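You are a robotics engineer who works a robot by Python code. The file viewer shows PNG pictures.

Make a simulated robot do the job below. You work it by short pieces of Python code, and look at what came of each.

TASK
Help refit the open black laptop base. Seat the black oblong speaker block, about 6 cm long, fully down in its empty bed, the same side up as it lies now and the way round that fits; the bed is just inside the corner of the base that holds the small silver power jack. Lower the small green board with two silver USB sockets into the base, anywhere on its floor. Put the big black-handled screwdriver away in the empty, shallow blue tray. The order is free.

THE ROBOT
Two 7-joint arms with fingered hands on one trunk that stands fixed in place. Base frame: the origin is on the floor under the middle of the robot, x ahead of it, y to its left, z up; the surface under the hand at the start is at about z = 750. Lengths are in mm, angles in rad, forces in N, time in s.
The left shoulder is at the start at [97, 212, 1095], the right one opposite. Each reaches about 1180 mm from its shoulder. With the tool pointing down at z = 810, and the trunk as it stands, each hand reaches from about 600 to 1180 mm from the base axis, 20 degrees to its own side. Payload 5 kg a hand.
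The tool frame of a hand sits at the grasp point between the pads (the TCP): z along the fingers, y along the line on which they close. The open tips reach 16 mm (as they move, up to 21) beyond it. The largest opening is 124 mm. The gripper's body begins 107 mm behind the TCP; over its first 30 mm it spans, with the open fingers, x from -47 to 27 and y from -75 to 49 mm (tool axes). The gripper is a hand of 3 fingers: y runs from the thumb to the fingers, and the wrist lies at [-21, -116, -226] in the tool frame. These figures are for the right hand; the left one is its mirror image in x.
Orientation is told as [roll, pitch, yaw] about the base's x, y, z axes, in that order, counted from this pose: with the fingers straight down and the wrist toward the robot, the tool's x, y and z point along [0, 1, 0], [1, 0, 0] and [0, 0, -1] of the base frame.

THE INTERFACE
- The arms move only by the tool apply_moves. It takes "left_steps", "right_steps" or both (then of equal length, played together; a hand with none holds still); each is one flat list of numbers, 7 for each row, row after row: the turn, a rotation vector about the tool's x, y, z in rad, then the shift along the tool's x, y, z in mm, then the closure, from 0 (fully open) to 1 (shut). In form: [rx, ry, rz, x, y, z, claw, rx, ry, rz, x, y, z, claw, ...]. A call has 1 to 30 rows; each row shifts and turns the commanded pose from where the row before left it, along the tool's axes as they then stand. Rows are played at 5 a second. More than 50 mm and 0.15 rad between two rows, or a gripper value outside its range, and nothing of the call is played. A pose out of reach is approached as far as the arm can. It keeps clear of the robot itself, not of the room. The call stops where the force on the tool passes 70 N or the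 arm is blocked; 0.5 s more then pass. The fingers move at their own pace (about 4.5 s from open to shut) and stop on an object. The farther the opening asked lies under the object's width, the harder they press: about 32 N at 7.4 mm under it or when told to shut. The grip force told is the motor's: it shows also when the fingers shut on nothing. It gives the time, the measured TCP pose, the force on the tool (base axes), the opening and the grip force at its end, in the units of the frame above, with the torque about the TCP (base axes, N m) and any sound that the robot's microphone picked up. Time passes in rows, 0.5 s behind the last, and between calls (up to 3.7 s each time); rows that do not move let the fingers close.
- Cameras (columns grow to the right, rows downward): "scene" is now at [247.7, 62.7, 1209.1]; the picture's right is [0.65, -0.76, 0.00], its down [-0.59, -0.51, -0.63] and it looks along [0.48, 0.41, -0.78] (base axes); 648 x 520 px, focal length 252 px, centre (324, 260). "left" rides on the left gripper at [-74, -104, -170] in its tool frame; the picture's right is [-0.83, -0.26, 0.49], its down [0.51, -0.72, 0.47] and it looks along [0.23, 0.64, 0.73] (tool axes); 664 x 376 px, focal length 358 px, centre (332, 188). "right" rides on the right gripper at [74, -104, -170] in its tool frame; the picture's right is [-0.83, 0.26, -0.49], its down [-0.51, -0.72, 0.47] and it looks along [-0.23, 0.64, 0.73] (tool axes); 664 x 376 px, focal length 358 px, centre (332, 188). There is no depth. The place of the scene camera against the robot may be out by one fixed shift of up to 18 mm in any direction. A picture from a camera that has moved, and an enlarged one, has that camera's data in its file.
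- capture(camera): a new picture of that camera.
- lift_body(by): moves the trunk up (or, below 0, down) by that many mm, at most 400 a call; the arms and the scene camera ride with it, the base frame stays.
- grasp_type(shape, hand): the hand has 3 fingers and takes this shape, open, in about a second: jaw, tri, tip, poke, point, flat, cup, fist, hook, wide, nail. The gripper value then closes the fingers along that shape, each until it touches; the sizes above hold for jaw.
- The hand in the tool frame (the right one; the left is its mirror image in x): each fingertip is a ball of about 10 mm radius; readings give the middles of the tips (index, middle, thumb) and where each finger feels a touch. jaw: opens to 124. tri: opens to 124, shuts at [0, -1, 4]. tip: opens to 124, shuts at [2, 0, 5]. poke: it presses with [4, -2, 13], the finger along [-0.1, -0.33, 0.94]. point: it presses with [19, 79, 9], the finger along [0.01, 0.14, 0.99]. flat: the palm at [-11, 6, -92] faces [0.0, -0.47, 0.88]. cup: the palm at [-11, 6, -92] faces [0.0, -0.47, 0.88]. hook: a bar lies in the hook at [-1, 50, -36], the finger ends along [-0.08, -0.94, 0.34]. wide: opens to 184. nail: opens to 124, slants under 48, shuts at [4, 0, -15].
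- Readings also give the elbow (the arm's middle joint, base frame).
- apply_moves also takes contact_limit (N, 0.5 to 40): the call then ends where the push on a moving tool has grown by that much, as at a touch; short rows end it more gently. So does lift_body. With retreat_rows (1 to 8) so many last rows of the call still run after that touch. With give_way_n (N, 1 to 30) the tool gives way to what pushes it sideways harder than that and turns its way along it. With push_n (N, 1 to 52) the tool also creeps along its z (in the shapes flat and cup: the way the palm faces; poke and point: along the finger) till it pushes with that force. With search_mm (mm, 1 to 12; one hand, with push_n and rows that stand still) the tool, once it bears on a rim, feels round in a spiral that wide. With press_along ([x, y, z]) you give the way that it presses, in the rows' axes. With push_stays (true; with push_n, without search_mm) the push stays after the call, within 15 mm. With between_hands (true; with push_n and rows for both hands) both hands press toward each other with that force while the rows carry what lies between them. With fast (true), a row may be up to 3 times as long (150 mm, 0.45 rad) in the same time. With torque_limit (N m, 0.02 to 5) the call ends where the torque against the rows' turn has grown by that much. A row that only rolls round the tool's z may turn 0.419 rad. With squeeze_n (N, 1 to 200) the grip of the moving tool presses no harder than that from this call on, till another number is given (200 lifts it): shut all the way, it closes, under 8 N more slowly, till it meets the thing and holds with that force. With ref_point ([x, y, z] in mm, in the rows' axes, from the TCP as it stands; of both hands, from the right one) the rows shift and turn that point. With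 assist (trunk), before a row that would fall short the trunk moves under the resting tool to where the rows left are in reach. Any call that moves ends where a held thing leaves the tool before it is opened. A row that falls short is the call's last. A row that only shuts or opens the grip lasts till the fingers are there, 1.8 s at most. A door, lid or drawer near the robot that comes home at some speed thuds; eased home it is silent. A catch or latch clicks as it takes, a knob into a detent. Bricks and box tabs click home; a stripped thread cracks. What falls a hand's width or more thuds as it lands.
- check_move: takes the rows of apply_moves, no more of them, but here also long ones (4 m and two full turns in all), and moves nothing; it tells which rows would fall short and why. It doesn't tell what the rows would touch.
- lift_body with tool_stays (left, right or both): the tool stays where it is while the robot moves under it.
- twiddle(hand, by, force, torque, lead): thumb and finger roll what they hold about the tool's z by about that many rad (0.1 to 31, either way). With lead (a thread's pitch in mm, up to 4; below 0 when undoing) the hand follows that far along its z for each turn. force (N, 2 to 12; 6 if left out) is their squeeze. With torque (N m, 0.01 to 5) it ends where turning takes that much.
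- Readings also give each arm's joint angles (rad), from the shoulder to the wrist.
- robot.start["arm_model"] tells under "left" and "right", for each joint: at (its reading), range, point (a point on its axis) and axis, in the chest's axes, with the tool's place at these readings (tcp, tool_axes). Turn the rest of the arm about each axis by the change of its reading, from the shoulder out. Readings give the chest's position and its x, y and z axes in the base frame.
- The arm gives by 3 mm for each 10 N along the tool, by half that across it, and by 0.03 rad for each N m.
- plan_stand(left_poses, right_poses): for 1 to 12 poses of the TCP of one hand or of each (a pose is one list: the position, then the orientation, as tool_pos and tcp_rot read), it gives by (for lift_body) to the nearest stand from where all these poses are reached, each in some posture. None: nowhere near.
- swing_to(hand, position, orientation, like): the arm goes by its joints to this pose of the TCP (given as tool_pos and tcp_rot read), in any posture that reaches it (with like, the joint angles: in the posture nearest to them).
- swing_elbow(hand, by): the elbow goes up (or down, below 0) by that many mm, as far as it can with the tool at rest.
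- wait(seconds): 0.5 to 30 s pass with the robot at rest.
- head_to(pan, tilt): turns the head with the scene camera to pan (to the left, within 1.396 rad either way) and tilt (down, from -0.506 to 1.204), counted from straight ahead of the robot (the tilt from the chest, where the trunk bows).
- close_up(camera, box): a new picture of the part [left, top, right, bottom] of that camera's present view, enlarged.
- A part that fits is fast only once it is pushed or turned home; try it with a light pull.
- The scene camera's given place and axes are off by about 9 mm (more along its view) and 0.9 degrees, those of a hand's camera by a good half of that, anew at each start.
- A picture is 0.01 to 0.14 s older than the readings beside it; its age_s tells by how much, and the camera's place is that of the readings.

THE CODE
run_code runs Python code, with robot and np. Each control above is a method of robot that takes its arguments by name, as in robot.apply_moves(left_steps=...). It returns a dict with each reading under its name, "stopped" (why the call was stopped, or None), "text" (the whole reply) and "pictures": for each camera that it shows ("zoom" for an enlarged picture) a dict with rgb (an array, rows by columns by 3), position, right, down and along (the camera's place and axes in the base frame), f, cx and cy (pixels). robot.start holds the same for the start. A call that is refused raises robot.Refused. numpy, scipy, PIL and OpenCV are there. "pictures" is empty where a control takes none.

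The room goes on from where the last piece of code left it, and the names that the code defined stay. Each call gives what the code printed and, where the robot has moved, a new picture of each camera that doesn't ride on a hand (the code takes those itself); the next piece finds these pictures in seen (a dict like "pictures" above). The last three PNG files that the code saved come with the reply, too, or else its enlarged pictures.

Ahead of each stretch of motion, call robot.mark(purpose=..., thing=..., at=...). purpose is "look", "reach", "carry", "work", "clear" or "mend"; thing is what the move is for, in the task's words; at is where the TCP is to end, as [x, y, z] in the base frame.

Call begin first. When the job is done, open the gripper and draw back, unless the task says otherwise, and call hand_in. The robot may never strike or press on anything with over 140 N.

Request:
begin()

```text
The code runs in /workdir/runs/start0.
time_s: 0.0
left_tool_pos: [491.8, 618.8, 988.7]
left_tcp_rot: [0.001, 0.0, 0.0]
left_ft_force: [-1.0, -0.7, -0.8]
left_torque: [0.0, 0.0, 0.01]
left_width: 123.7
left_gripper_force: 0.0
left_shape: jaw
left_fingertips: [[-8.4, 70.9, 4.1], [15.7, 71.1, 4.4], [0.1, -71.4, 2.3]]
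left_joint angles: [0.307, 1.098, 1.019, 2.093, 1.344, -1.705, 0.11]
left_elbow: [55.4, 652.3, 905.9]
right_tool_pos: [821.0, 147.1, 1065.6]
right_tcp_rot: [-0.001, -0.001, -0.001]
right_ft_force: [-0.5, 0.4, 0.5]
right_torque: [0.01, -0.02, 0.05]
right_width: 123.7
right_gripper_force: 0.1
right_shape: jaw
right_fingertips: [[9.1, 71.7, 3.7], [-16.6, 71.8, 4.7], [-0.2, -71.6, 2.2]]
right_joint angles: [2.445, 0.227, -1.489, 1.501, -1.953, 1.534, -1.876]
right_elbow: [556.9, -287.5, 1215.6]
trunk travel left (down, up): [-284.0, 279.0]
chest position: [80.6, -0.2, 1106.8]
chest axes: [[0.812, 0.0003, -0.5837], [-0.0004, 1.0, 0.0], [0.5837, 0.0002, 0.812]]
head pan, tilt: [0.712, 0.887]
at 0 s; pictures: scene
```

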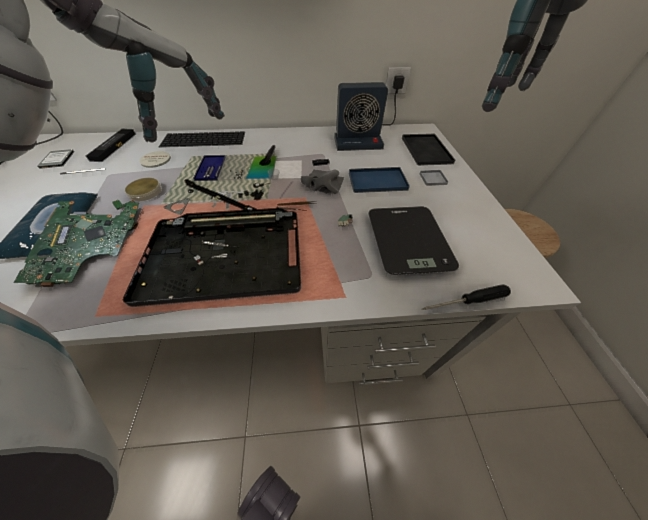

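```python
import json
from PIL import Image
print(robot.start.keys())
print(robot.start['text'] if 'text' in robot.start else '')
print(robot.start['arm_model'])
p=robot.start['pictures']['scene']
print({k:v for k,v in p.items() if k!='rgb'})
r=robot.close_up(camera='scene',box=[110,170,330,330])
r=robot.close_up(camera='scene',box=[280,130,460,274])
r=robot.close_up(camera='scene',box=[130,120,310,240])
```

```text
dict_keys(['stopped', 'text', 'time_s', 'left_tool_pos', 'left_tcp_rot', 'left_ft_force', 'left_torque', 'left_width', 'left_gripper_force', 'left_shape', 'left_fingertips', 'left_joint angles', 'left_elbow', 'right_tool_pos', 'right_tcp_rot', 'right_ft_force', 'right_torque', 'right_width', 'right_gripper_force', 'right_shape', 'right_fingertips', 'right_joint angles', 'right_elbow', 'trunk travel left (down, up)', 'chest position', 'chest axes', 'head pan, tilt', 'pictures', 'arm_model'])
time_s: 0.0
left_tool_pos: [491.8, 618.8, 988.7]
left_tcp_rot: [0.001, 0.0, 0.0]
left_ft_force: [-1.0, -0.7, -0.8]
left_torque: [0.0, 0.0, 0.01]
left_width: 123.7
left_gripper_force: 0.0
left_shape: jaw
left_fingertips: [[-8.4, 70.9, 4.1], [15.7, 71.1, 4.4], [0.1, -71.4, 2.3]]
left_joint angles: [0.307, 1.098, 1.019, 2.093, 1.344, -1.705, 0.11]
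left_elbow: [55.4, 652.3, 905.9]
right_tool_pos: [821.0, 147.1, 1065.6]
right_tcp_rot: [-0.001, -0.001, -0.001]
right_ft_force: [-0.5, 0.4, 0.5]
right_torque: [0.01, -0.02, 0.05]
right_width: 123.7
right_gripper_force: 0.1
right_shape: jaw
right_fingertips: [[9.1, 71.7, 3.7], [-16.6, 71.8, 4.7], [-0.2, -71.6, 2.2]]
right_joint angles: [2.445, 0.227, -1.489, 1.501, -1.953, 1.534, -1.876]
right_elbow: [556.9, -287.5, 1215.6]
trunk travel left (down, up): [-284.0, 279.0]
chest position: [80.6, -0.2, 1106.8]
chest axes: [[0.812, 0.0003, -0.5837], [-0.0004, 1.0, 0.0], [0.5837, 0.0002, 0.812]]
head pan, tilt: [0.712, 0.887]
{'left': {'at': [0.30735, 1.09834, 1.01997, 2.09265, 1.3439, -1.70554, 0.10943], 'range': [[-1.15192, 2.96706], [-0.40143, 2.56563], [-2.56563, 2.56563], [0.03491, 2.51327], [-2.86234, 2.86234], [-2.00713, 2.00713], [-3.00197, 3.00197]], 'point': [[20.0, 128.0, 0.0], [20.0, 211.7, 0.0], [39.8, 339.5, -62.3], [95.5, 651.6, -175.8], [127.9, 671.1, -35.0], [177.4, 638.7, 259.4], [229.9, 638.7, 243.0]], 'axis': [[0.0, -1.0, 0.0], [0.9531, 0.0, 0.3026], [-0.1377, -0.8905, 0.4337], [0.9532, -0.2382, -0.1864], [-0.1647, 0.1078, -0.9804], [-0.0326, -0.9941, -0.1038], [-0.9547, 0.0003, 0.2974]], 'slides': [False, False, False, False, False, False, False], 'tcp': [403.0, 617.3, 143.8], 'tool_axes': [[0.0002, 1.0, -0.0004], [0.8121, 0.0001, 0.5835], [0.5835, -0.0004, -0.8121]]}, 'right': {'at': [2.44573, 0.22724, -1.48929, 1.50133, -1.9532, 1.53362, -1.87623], 'range': [[-1.15192, 2.96706], [-0.40143, 2.56563], [-2.56563, 2.56563], [0.03491, 2.51327], [-2.86234, 2.86234], [-2.00713, 2.00713], [-3.00197, 3.00197]], 'point': [[20.0, -127.9, 0.0], [20.0, -211.7, 0.0], [109.6, -244.1, 107.3], [321.7, -284.6, 365.8], [361.5, -160.4, 431.0], [398.9, 125.8, 513.8], [451.4, 125.8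, 497.5]], 'axis': [[0.0, -1.0, 0.0], [0.7675, 0.0, -0.641], [0.6246, -0.2253, 0.7478], [-0.7767, -0.0793, 0.6248], [0.1246, 0.9531, 0.2758], [-0.283, 0.3005, -0.9108], [0.955, 0.0, -0.2967]], 'slides': [False, False, False, False, False, False, False], 'tcp': [624.6, 147.1, 398.4], 'tool_axes': [[-0.0001, 1.0, -0.0001], [0.8117, 0.0001, 0.5841], [0.5841, -0.0001, -0.8117]]}}
{'position': array([ 247.7,   62.7, 1209.1]), 'right': array([ 0.6536, -0.7568,  0.    ]), 'down': array([-0.5866, -0.5066, -0.6318]), 'along': array([ 0.4782,  0.413 , -0.7751]), 'f': 251.6, 'cx': 324.0, 'cy': 260.0, 'age_s': 0.042}
at 0 s; pictures: 002_zoom.png, 003_zoom.png, 004_zoom.png
```

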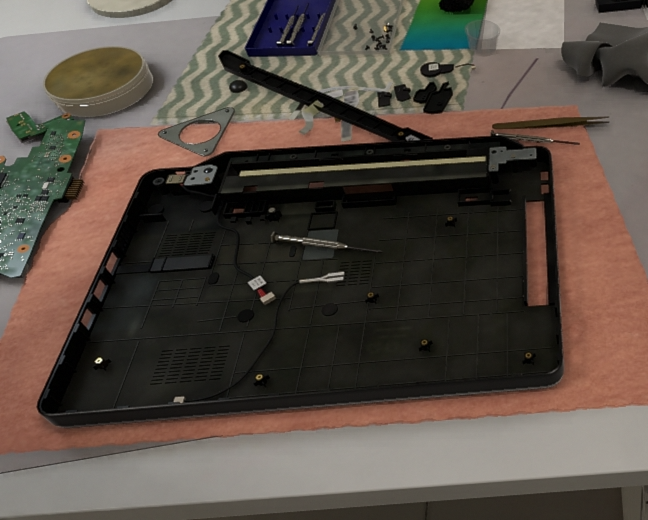

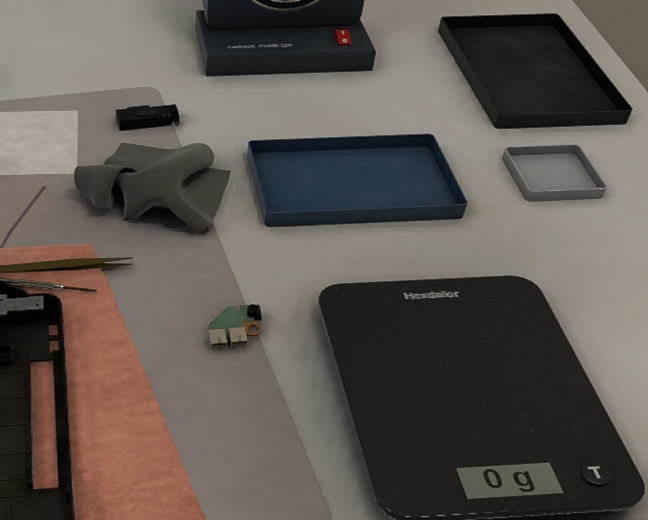

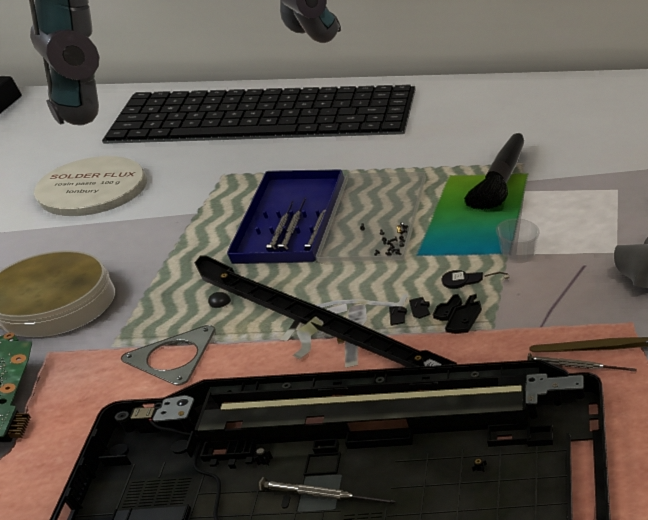

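```python
def zoom(cam,box):
    r=robot.close_up(camera=cam,box=box); return r['pictures']['zoom']
z1=zoom('scene',[300,146,340,178])
z2=zoom('scene',[140,205,220,269])
z3=zoom('scene',[325,204,365,236])
print({k:v for k,v in z1.items() if k!='rgb'})
```

```text
{'position': array([ 247.7,   62.7, 1209.1]), 'right': array([ 0.6536, -0.7568,  0.    ]), 'down': array([-0.5866, -0.5066, -0.6318]), 'along': array([ 0.4782,  0.413 , -0.7751]), 'f': 4025.2, 'cx': 388.0, 'cy': 1828.0, 'age_s': 0.042}
at 0 s; pictures: 005_zoom.png, 006_zoom.png, 007_zoom.png
```

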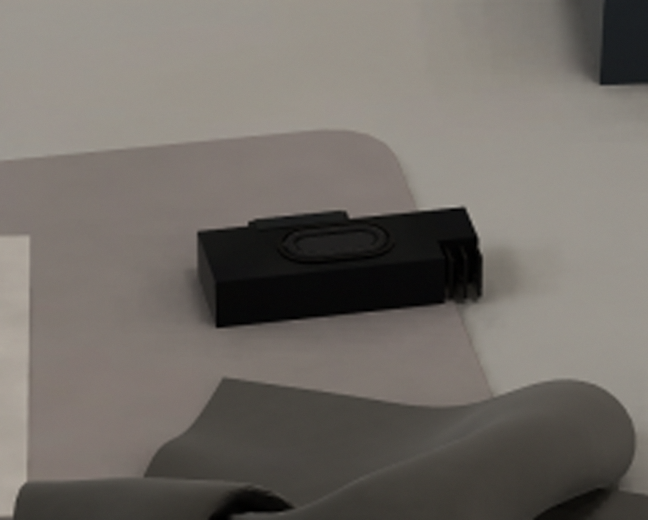

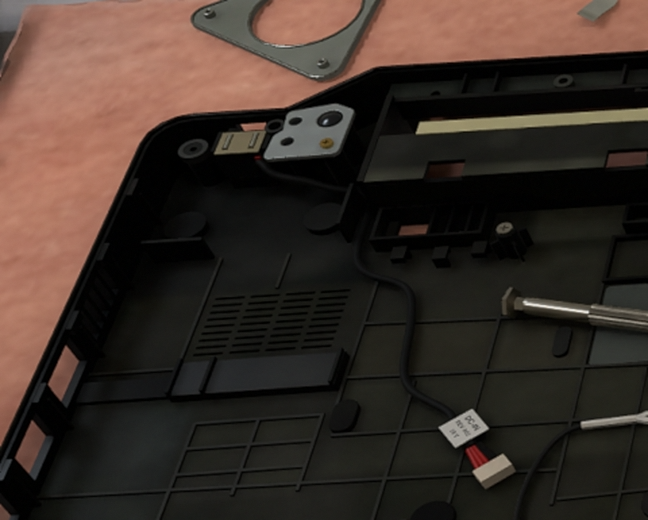

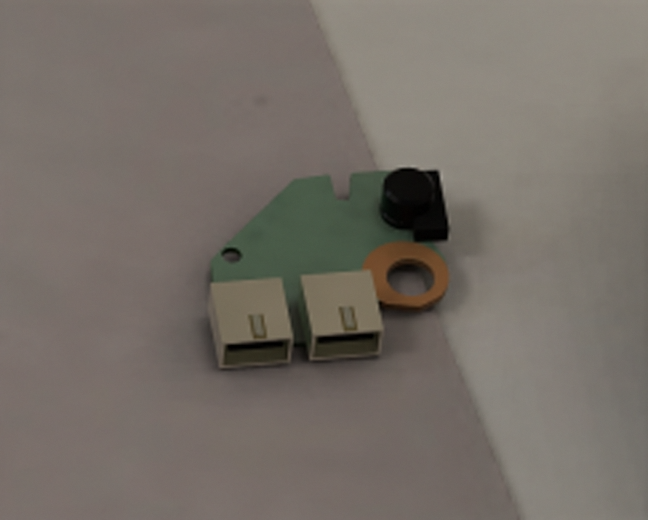

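```python
def cap(cam,name=None):
    r=robot.capture(camera=cam); p=r['pictures'][cam]
    if name: Image.fromarray(p['rgb']).save(name)
    return p
L0=cap('left','L0.png'); R0=cap('right','R0.png')
for p in (L0,R0): print({k:v for k,v in p.items() if k!='rgb'})
S0=cap('scene')
z=zoom('scene',[410,260,520,330]); Image.fromarray(z['rgb']).save('sd.png'); zsd=z
```

```text
{'position': array([ 387.1,  544.6, 1157.6]), 'right': array([-0.2613, -0.8304, -0.4922]), 'down': array([-0.7228,  0.5062, -0.4703]), 'along': array([ 0.6398,  0.2329, -0.7325]), 'f': 358.1, 'cx': 332.0, 'cy': 188.0, 'age_s': 0.047}
{'position': array([ 717.1,  220. , 1236.3]), 'right': array([ 0.2629, -0.8287,  0.4943]), 'down': array([-0.72  , -0.5094, -0.4712]), 'along': array([ 0.6422, -0.2321, -0.7305]), 'f': 358.1, 'cx': 332.0, 'cy': 188.0, 'age_s': 0.027}
at 0 s; pictures: L0.png, R0.png, sd.png
```

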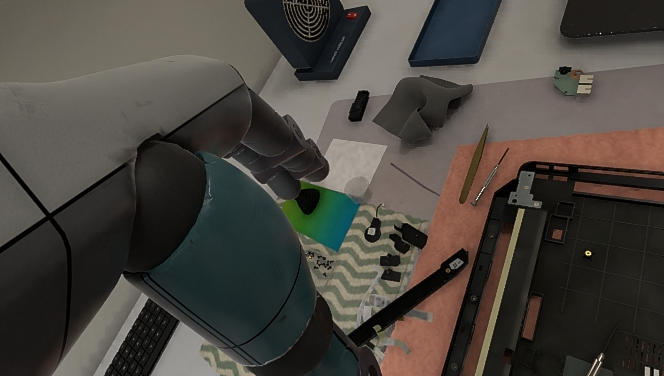

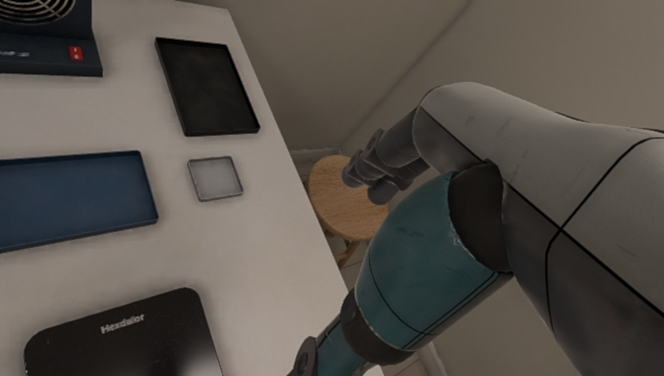

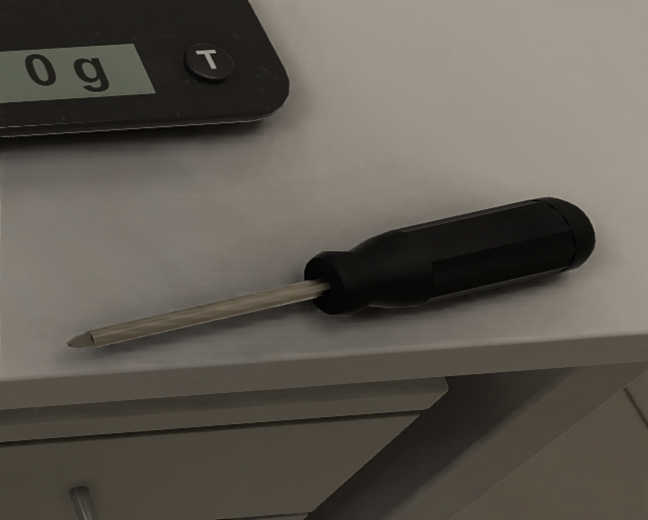

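```python
import cv2
from scipy.spatial.transform import Rotation as Rot
np.set_printoptions(precision=2,suppress=True,linewidth=160)
def ray(p,u,v):
    d=np.array(p['along'])+np.array(p['right'])*(u-p['cx'])/p['f']+np.array(p['down'])*(v-p['cy'])/p['f']
    return np.array(p['position'],float),d/np.linalg.norm(d)
def onz(p,u,v,z):
    o,d=ray(p,u,v); return o+d*(z-o[2])/d[2]
def proj(p,X):
    X=np.asarray(X,float)-p['position']
    a=X@p['along']
    return np.stack([p['cx']+p['f']*(X@p['right'])/a,p['cy']+p['f']*(X@p['down'])/a],-1)
def tri(obs):
    A=np.zeros((3,3));b=np.zeros(3)
    for p,u,v in obs:
        o,d=ray(p,u,v);M=np.eye(3)-np.outer(d,d);A+=M;b+=M@o
    X=np.linalg.solve(A,b)
    res=[np.linalg.norm(np.cross(X-ray(p,u,v)[0],ray(p,u,v)[1])) for p,u,v in obs]
    return X,np.array(res)
def gam(rgb,g=0.5,gain=1.0):
    return (np.clip((rgb/255.*gain),0,1)**g*255).astype(np.uint8)
def save(rgb,name,s=1):
    if s!=1: rgb=cv2.resize(rgb,None,fx=s,fy=s,interpolation=cv2.INTER_CUBIC)
    Image.fromarray(rgb).save(name)
zl1=zoom('left',[314,80,404,131]); save(gam(zl1['rgb'],0.6),'a.png',1.5)
zl2=zoom('left',[528,56,618,107]); save(zl2['rgb'],'b.png',1.5)
zb=zoom('scene',[148,212,198,252]); save(gam(zb['rgb'],0.6,2.5),'c.png',1.5)
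```

```text
at 0 s; pictures: a.png, b.png, c.png
```

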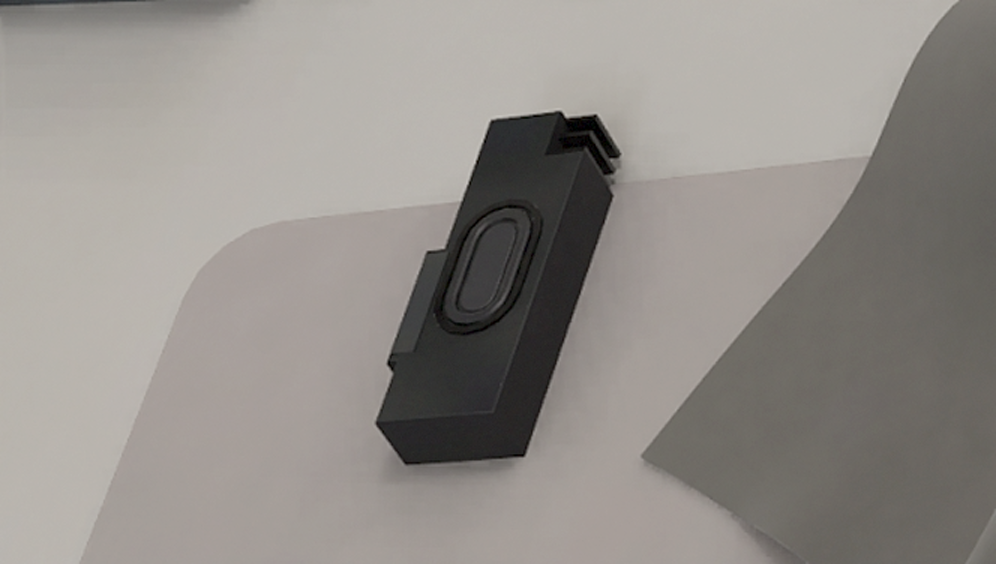

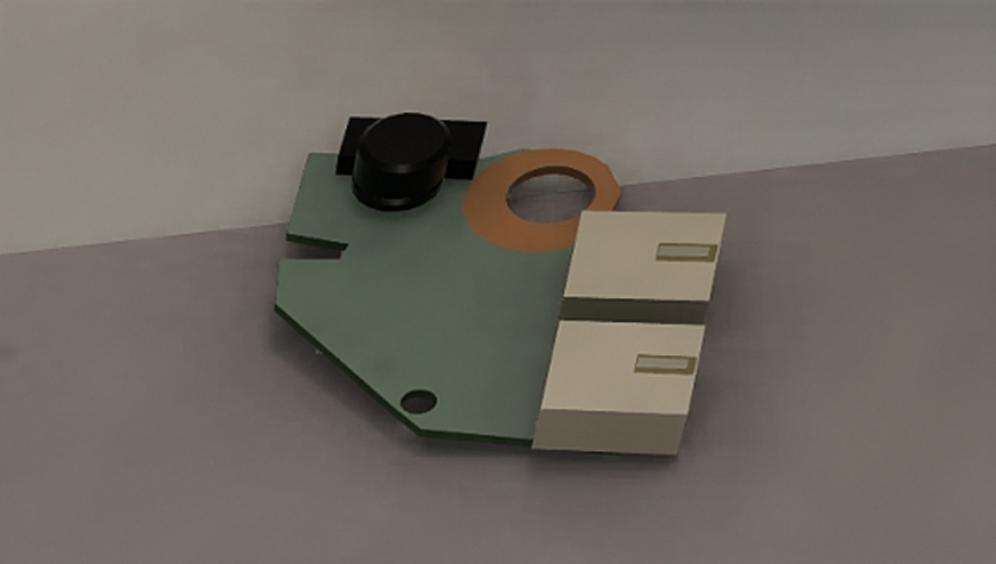

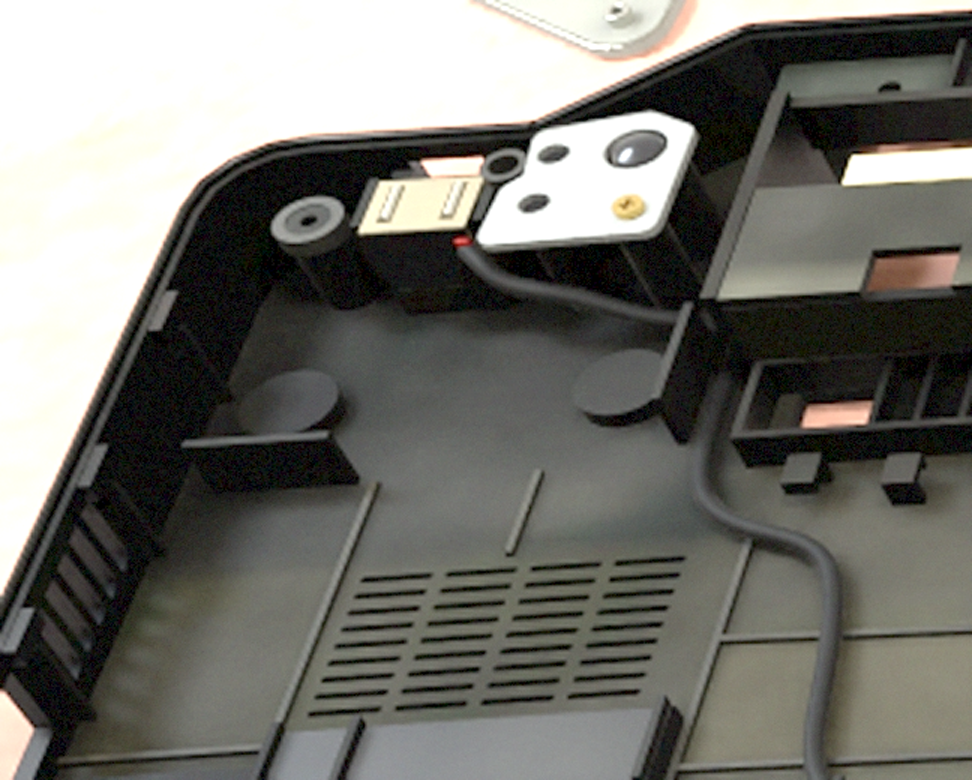

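```python
import time
def mosaic(cam,box=None,k=4):
    W,H=(648,520) if cam=='scene' else (664,376)
    if box is None: box=[0,0,W,H]
    base=cap(cam)
    tw,th=W/k,H/k
    out=np.zeros((int((box[3]-box[1])*k),int((box[2]-box[0])*k),3),np.uint8)
    P=dict(base); P['f']=base['f']*k; P['cx']=(base['cx']-box[0])*k; P['cy']=(base['cy']-box[1])*k
    nx=int(np.ceil((box[2]-box[0])/tw-1e-6)); ny=int(np.ceil((box[3]-box[1])/th-1e-6))
    for j in range(ny):
        for i in range(nx):
            l=min(box[0]+i*tw,W-tw); t=min(box[1]+j*th,H-th)
            z=zoom(cam,[l,t,l+tw,t+th])
            s=P['f']/z['f']
            M=np.array([[s,0,P['cx']-s*z['cx']+0.5*(s-1)],[0,s,P['cy']-s*z['cy']+0.5*(s-1)]])
            w=cv2.warpAffine(z['rgb'],M,(out.shape[1],out.shape[0]),flags=cv2.INTER_LINEAR,borderMode=cv2.BORDER_REPLICATE)
            m=cv2.warpAffine(np.ones(z['rgb'].shape[:2],np.uint8),M,(out.shape[1],out.shape[0]),flags=cv2.INTER_NEAREST)
            out[m>0]=w[m>0]
    P['rgb']=out
    return P
t=time.time()
SM=mosaic('scene',[0,65,648,325],4)
LM=mosaic('left',[166,0,664,376],4)
RM=mosaic('right',[0,0,332,376],4)
print(time.time()-t)
def ortho(p,x0,x1,y0,y1,z,s=1.0,ang=0,c=(0,0)):
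    # picture: up=+x', left=+y' (frame turned by ang about c)
    xs=np.arange(x1,x0,-1/s); ys=np.arange(y1,y0,-1/s)
    Xg,Yg=np.meshgrid(xs,ys,indexing='ij')
    ca,sa=np.cos(ang),np.sin(ang)
    X=np.stack([c[0]+ca*Xg-sa*Yg,c[1]+sa*Xg+ca*Yg,np.full_like(Xg,z)],-1)
    uv=(proj(p,X)-0.5).astype(np.float32)
    return cv2.remap(p['rgb'],uv[...,0],uv[...,1],cv2.INTER_LINEAR)
for n,p in (('a.png',SM),('b.png',LM),('c.png',RM)):
    o=gam(ortho(p,200,1200,-150,850,750,1.0),0.7)
    for x in range(200,1200,100):
        cv2.line(o,(0,1200-x),(15,1200-x),(255,255,0),1); cv2.putText(o,str(x),(16,1200-x),0,0.4,(255,255,0))
    for y in range(-100,850,100):
        cv2.line(o,(850-y,0),(850-y,15),(255,255,0),1); cv2.putText(o,str(y),(850-y,26),0,0.4,(255,255,0))
    save(o,n)
```

```text
19.902692556381226
at 0 s; pictures: a.png, b.png, c.png
```

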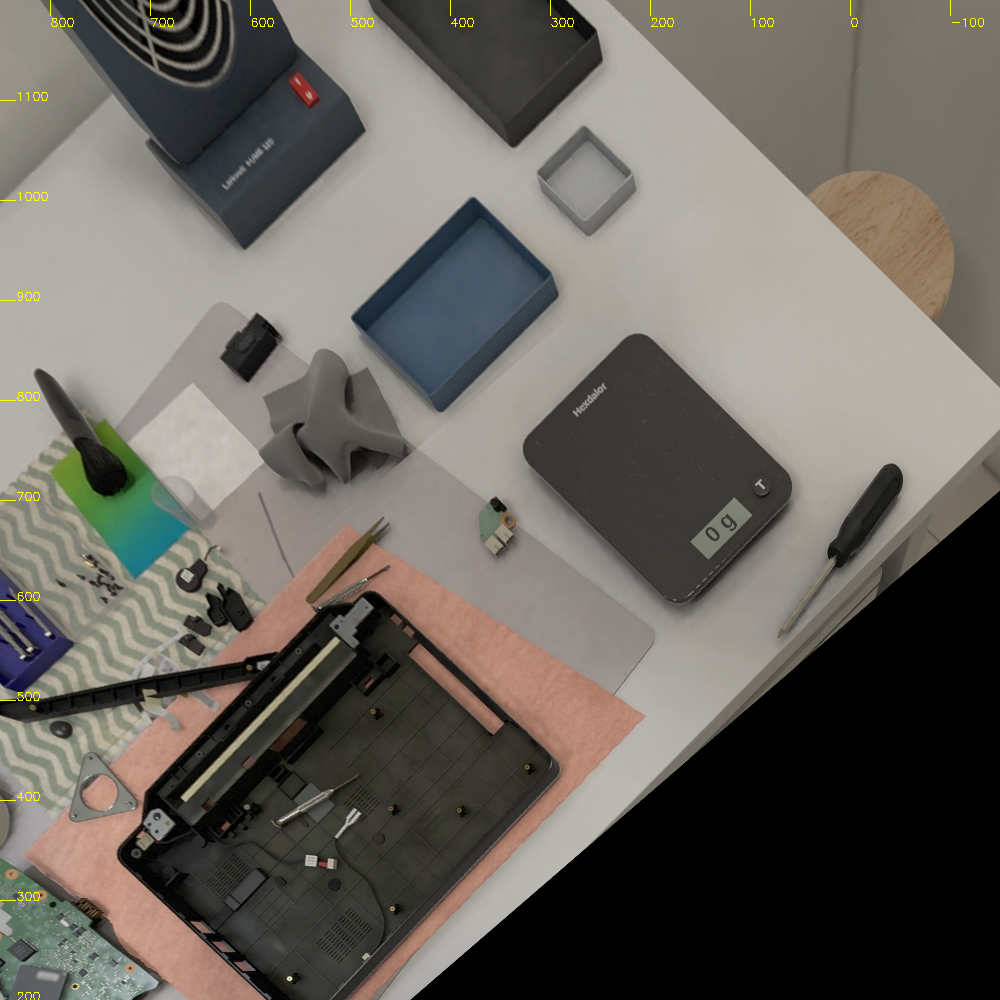

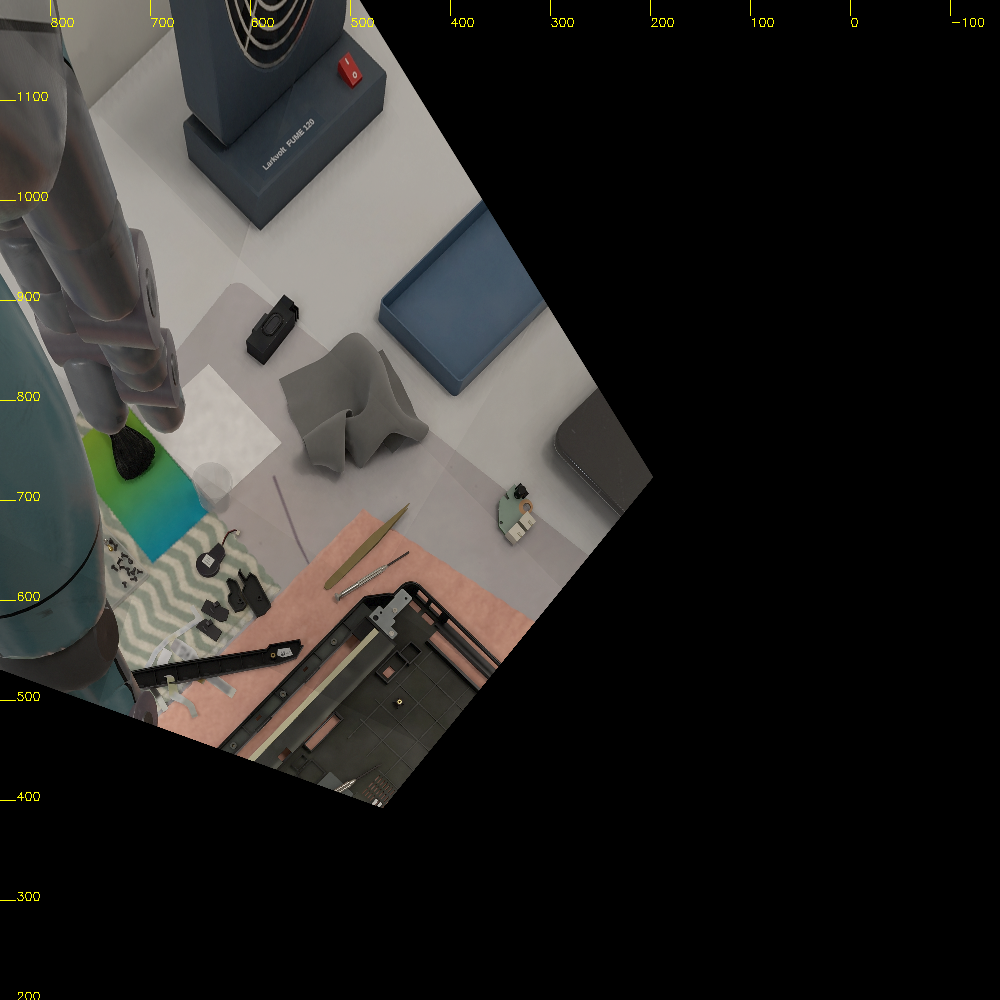

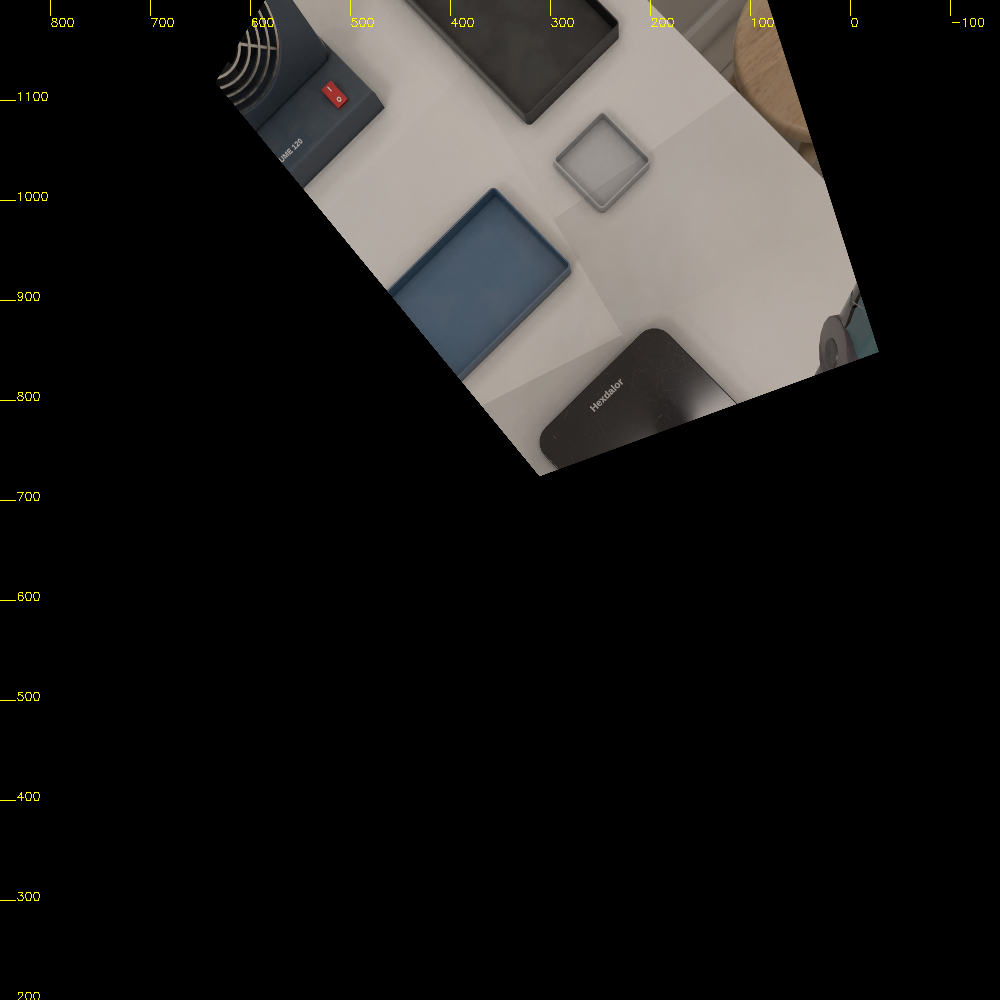

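```python
def o2w(u,v,x1,y1,z,s): return np.array([x1-v/s,y1-u/s,z])
def match_ortho(pa,pb,box,z=752,s=2.0,maxd=45,ratio=0.85):
    x0,x1,y0,y1=box
    sift=cv2.SIFT_create(contrastThreshold=0.01)
    ims=[]
    for p in (pa,pb):
        g=cv2.cvtColor(gam(ortho(p,x0,x1,y0,y1,z,s),0.6),cv2.COLOR_RGB2GRAY)
        ims.append(g)
    ka,da=sift.detectAndCompute(ims[0],cv2.erode((ims[0]>0).astype(np.uint8),np.ones((9,9))))
    kb,db=sift.detectAndCompute(ims[1],cv2.erode((ims[1]>0).astype(np.uint8),np.ones((9,9))))
    A=np.array([k.pt for k in ka]);B=np.array([k.pt for k in kb])
    out=[]
    for i in range(len(ka)):
        near=np.where(np.linalg.norm(B-A[i],axis=1)<maxd*s)[0]
        if len(near)<2: continue
        d=np.linalg.norm(db[near]-da[i],axis=1);o=np.argsort(d)
        j=near[o[0]]
        if d[o[0]]<ratio*d[o[1]] and d[o[0]]<260 and abs((ka[i].angle-kb[j].angle+180)%360-180)<25 and ka[i].size<25:
            out.append((proj(pa,o2w(*A[i],x1,y1,z,s)),proj(pb,o2w(*B[j],x1,y1,z,s)),o2w(*A[i],x1,y1,z,s),o2w(*B[j],x1,y1,z,s)))
    return out
mSL=match_ortho(SM,LM,(380,1200,200,800))
mSR=match_ortho(SM,RM,(700,1300,100,650))
mLR=match_ortho(LM,RM,(700,1300,200,650))
for m in (mSL,mSR,mLR):
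    print(len(m))
    for a,b,wa,wb in m[::max(1,len(m)//30)]: print(wa[:2],(wb-wa)[:2])
save(gam(SM['rgb'][0:700,1000:2000],0.7),'a.png')
save(gam(LM['rgb'][0:800,300:1992],0.7),'b.png')
save(gam(RM['rgb'],0.7),'c.png')
```

```text
269
[698.49 773.85] [-15.99 -41.67]
[652.01 739.46] [ 17.18 -15.  ]
[734.93 729.15] [ 23.77 -29.95]
[616.75 714.61] [ 17.1  -14.24]
[597.72 705.99] [ 16.67 -13.81]
[527.53 699.27] [ 13.35 -13.25]
[555.68 693.45] [ 15.34 -14.52]
[620.95 686.11] [ 16.65 -14.11]
[499.9  682.07] [ 14.34 -12.68]
[557.23 677.91] [ 13.82 -13.98]
[532.1  669.21] [ 13.69 -17.02]
[669.89 663.22] [ 16.59 -18.03]
[545.12 657.71] [ 15.16 -14.11]
[808.5  655.37] [ 24.18 -14.06]
[500.53 653.37] [ 16.7 -16.7]
[533.07 648.09] [ 13.62 -12.81]
[795.77 639.86] [ 18.77 -14.17]
[553.63 633.52] [ 15.43 -13.68]
[887.92 627.05] [ 19.12 -13.85]
[1024.55  615.24] [ 17.86 -38.4 ]
[614.84 603.31] [ 16.   -13.75]
[706.85 590.78] [ 16.83 -13.02]
[596.22 583.67] [ 15.65 -13.16]
[644.14 562.35] [ 16.37 -11.87]
[813.79 554.65] [ 28.65 -30.2 ]
[525.32 535.7 ] [-18.24  -8.79]
[661.91 511.75] [ 15.34 -14.6 ]
[420.43 500.26] [-5.49  9.  ]
[826.91 482.12] [ 20.74 -13.61]
[851.7  471.72] [ -5.89 -28.88]
[820.5  439.74] [25.31  3.1 ]
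[719.47 393.03] [  3.99 -27.37]
[653.01 348.54] [ 13.44 -19.99]
[650.96 300.87] [22.38 -0.8 ]
62
[1132.53  638.53] [-17.88 -39.09]
[1064.51  625.09] [ 10.02 -39.23]
[1069.74  615.34] [  3.85 -33.68]
[1165.49  611.61] [ -5.21 -13.57]
[1047.93  585.13] [  2.12 -28.56]
[1114.    570.03] [ -6.45 -24.93]
[1130.36  554.3 ] [ -4.4  -26.14]
[1171.84  464.21] [ 18.96 -25.67]
[1167.03  459.17] [ 23.77 -20.63]
[1154.79  447.  ] [36.01 -8.46]
[1155.76  431.64] [ 13.79 -20.51]
[1239.03  425.36] [-11.7   18.05]
[1127.87  419.55] [  5.05 -38.06]
[1126.69  393.76] [ 18.13 -11.92]
[1061.62  352.22] [31.59 -9.84]
[1057.04  344.11] [36.17 -1.74]
[755.72 312.28] [  8.   -16.15]
[753.91 310.44] [  7.87 -16.18]
[997.92 301.33] [ -3.13 -36.23]
[990.23 293.76] [ 19.15 -13.15]
[1174.56  289.81] [  7.92 -32.45]
[758.72 280.79] [  7.52 -15.72]
[786.08 275.63] [  6.91 -16.16]
[784.64 271.02] [  6.91 -16.04]
[788.13 263.16] [ 18.61 -26.76]
[793.59 259.18] [  7.08 -16.77]
[802.34 257.44] [  6.53 -16.22]
[812.86 246.54] [  6.21 -15.87]
[822.47 201.91] [  6.55 -15.51]
[788.12 198.92] [  6.64 -14.9 ]
[1075.13  117.81] [33.5  -4.88]
71
[1052.99  615.94] [ 20.61 -34.28]
[1057.61  610.97] [ 15.98 -29.31]
[1063.97  604.93] [ 23.08 -33.71]
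[1073.53  595.15] [ 19.7  -30.33]
[1148.19  574.45] [-33.53  25.  ]
[1143.22  558.82] [-7.08 10.  ]
[1150.46  554.13] [-21.87  16.  ]
[1065.72  553.16] [-17.32   9.91]
[1063.83  550.41] [ -0.24 -27.15]
[1044.84  549.16] [-5.66 -1.31]
[1062.54  548.58] [-17.2   10.12]
[1067.41  546.42] [-17.35  10.15]
[1070.68  545.9 ] [-17.37  10.17]
[1068.34  545.37] [-17.41  10.02]
[1123.26  543.95] [-18.66   9.44]
[1070.88  542.98] [-17.35  10.28]
[1066.65  542.35] [-16.71   9.87]
[1076.22  542.05] [-17.88  10.19]
[1072.83  540.09] [-17.42  10.11]
[1055.9   537.67] [-16.72  10.18]
[1140.    508.69] [-25.38  15.32]
[1085.87  506.97] [-22.28  16.29]
[1133.56  502.57] [-25.27  15.76]
[1112.05  499.19] [-20.28  14.05]
[1121.58  495.76] [-22.33  14.02]
[1114.5   490.05] [-18.24  11.99]
[1140.82  481.94] [-40.78 -10.68]
[1128.97  470.1 ] [-14.21  14.42]
[914.65 437.07] [ 28.56 -23.34]
[935.88 412.14] [10.09 -6.07]
[975.03 375.25] [ 16.74 -10.51]
[983.1  369.44] [-12.88  18.87]
[768.49 294.64] [24.04 -9.48]
[783.99 280.25] [9.54 2.22]
[768.2 279.2] [-4.47 16.93]
[791.79 272.4 ] [ 34.62 -23.36]
at 0 s; pictures: a.png, b.png, c.png
```

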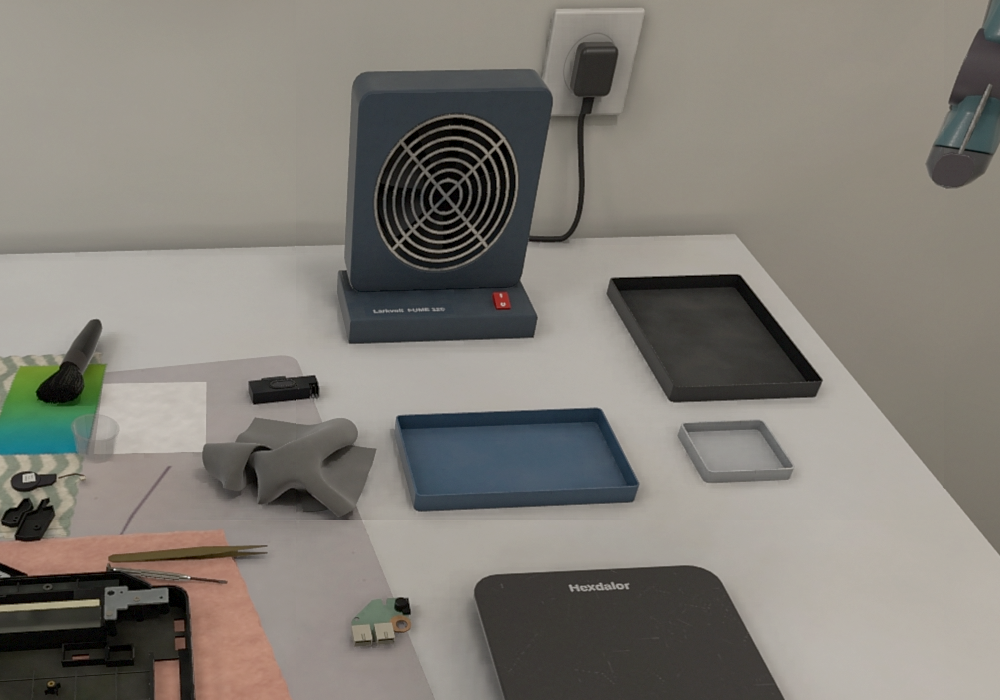

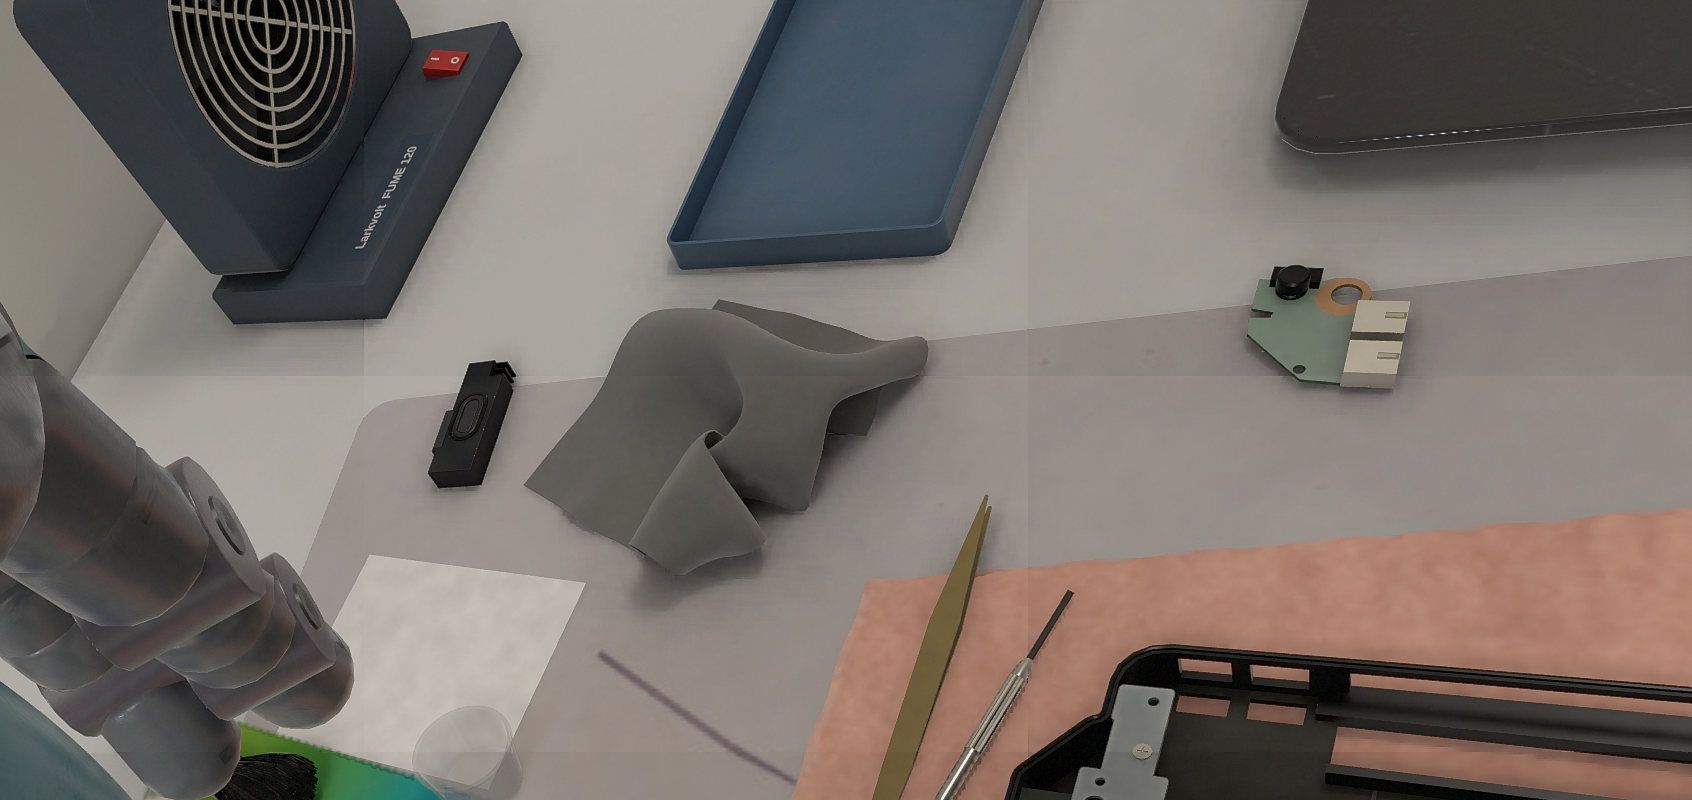

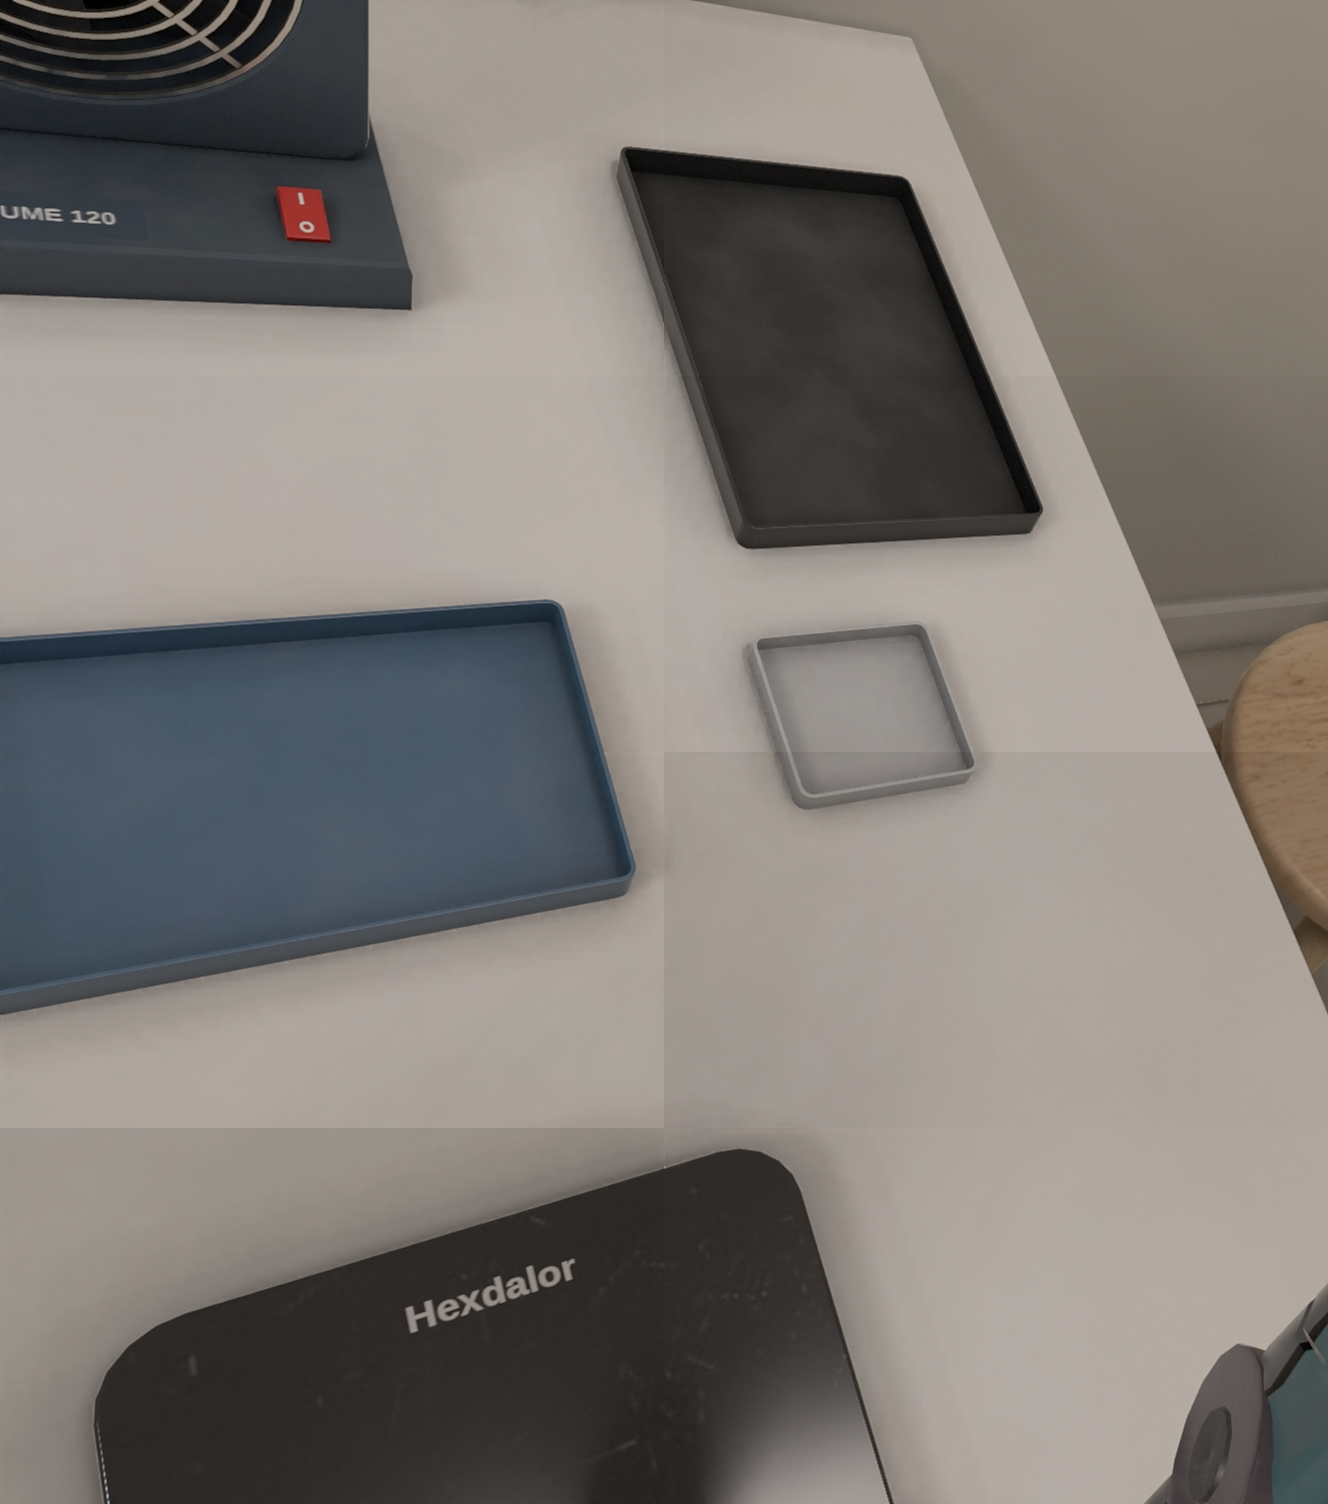

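```python
R0m=np.array([[0,1,0],[1,0,0],[0,0,-1]],float).T  # columns = tool axes
def Rtool(rpy): return Rot.from_euler('xyz',rpy).as_matrix()@R0m
def pose(r,h): return np.array(r[h+'_tool_pos'],float),Rtool(r[h+'_tcp_rot'])
def tipsW(r,h):
    p,R=pose(r,h); return p+np.array(r[h+'_fingertips'])@R.T
st=robot.start
def drawtips(z,T,rad=10):
    im=gam(z['rgb'],0.6).copy()
    for X in T:
        uv=proj(z,X); d=(X-z['position'])@z['along']
        # project sphere outline
        o=z['position']; n=(X-o)/np.linalg.norm(X-o); a=np.cross(n,[0,0,1.]);a/=np.linalg.norm(a);b=np.cross(n,a)
        pts=proj(z,[X+rad*(np.cos(t)*a+np.sin(t)*b) for t in np.linspace(0,2*np.pi,40)])
        cv2.polylines(im,[np.round(pts).astype(np.int32)],True,(255,0,0),1,cv2.LINE_AA)
        print(uv)
    return im
zf1=zoom('scene',[465,50,555,122]); zf2=zoom('scene',[130,75,238,162]); zf3=zoom('left',[230,130,396,224]); zf4=zoom('right',[290,130,456,224])
save(np.hstack([drawtips(zf1,tipsW(st,'right')),drawtips(zf2,tipsW(st,'left'))]),'a.png')
save(np.hstack([drawtips(zf3,tipsW(st,'left')),drawtips(zf4,tipsW(st,'right'))]),'b.png')
```

```text
[363.19 205.69]
[471.47 231.79]
[218.81 368.7 ]
[591.32 231.08]
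[553.21 214.51]
[205.52 354.1 ]
[321.44 163.04]
[213.77 231.65]
[ 529.07 1053.44]
[240.63 165.96]
[352.82 241.53]
[  24.04 1065.4 ]
at 0 s; pictures: a.png, b.png
```

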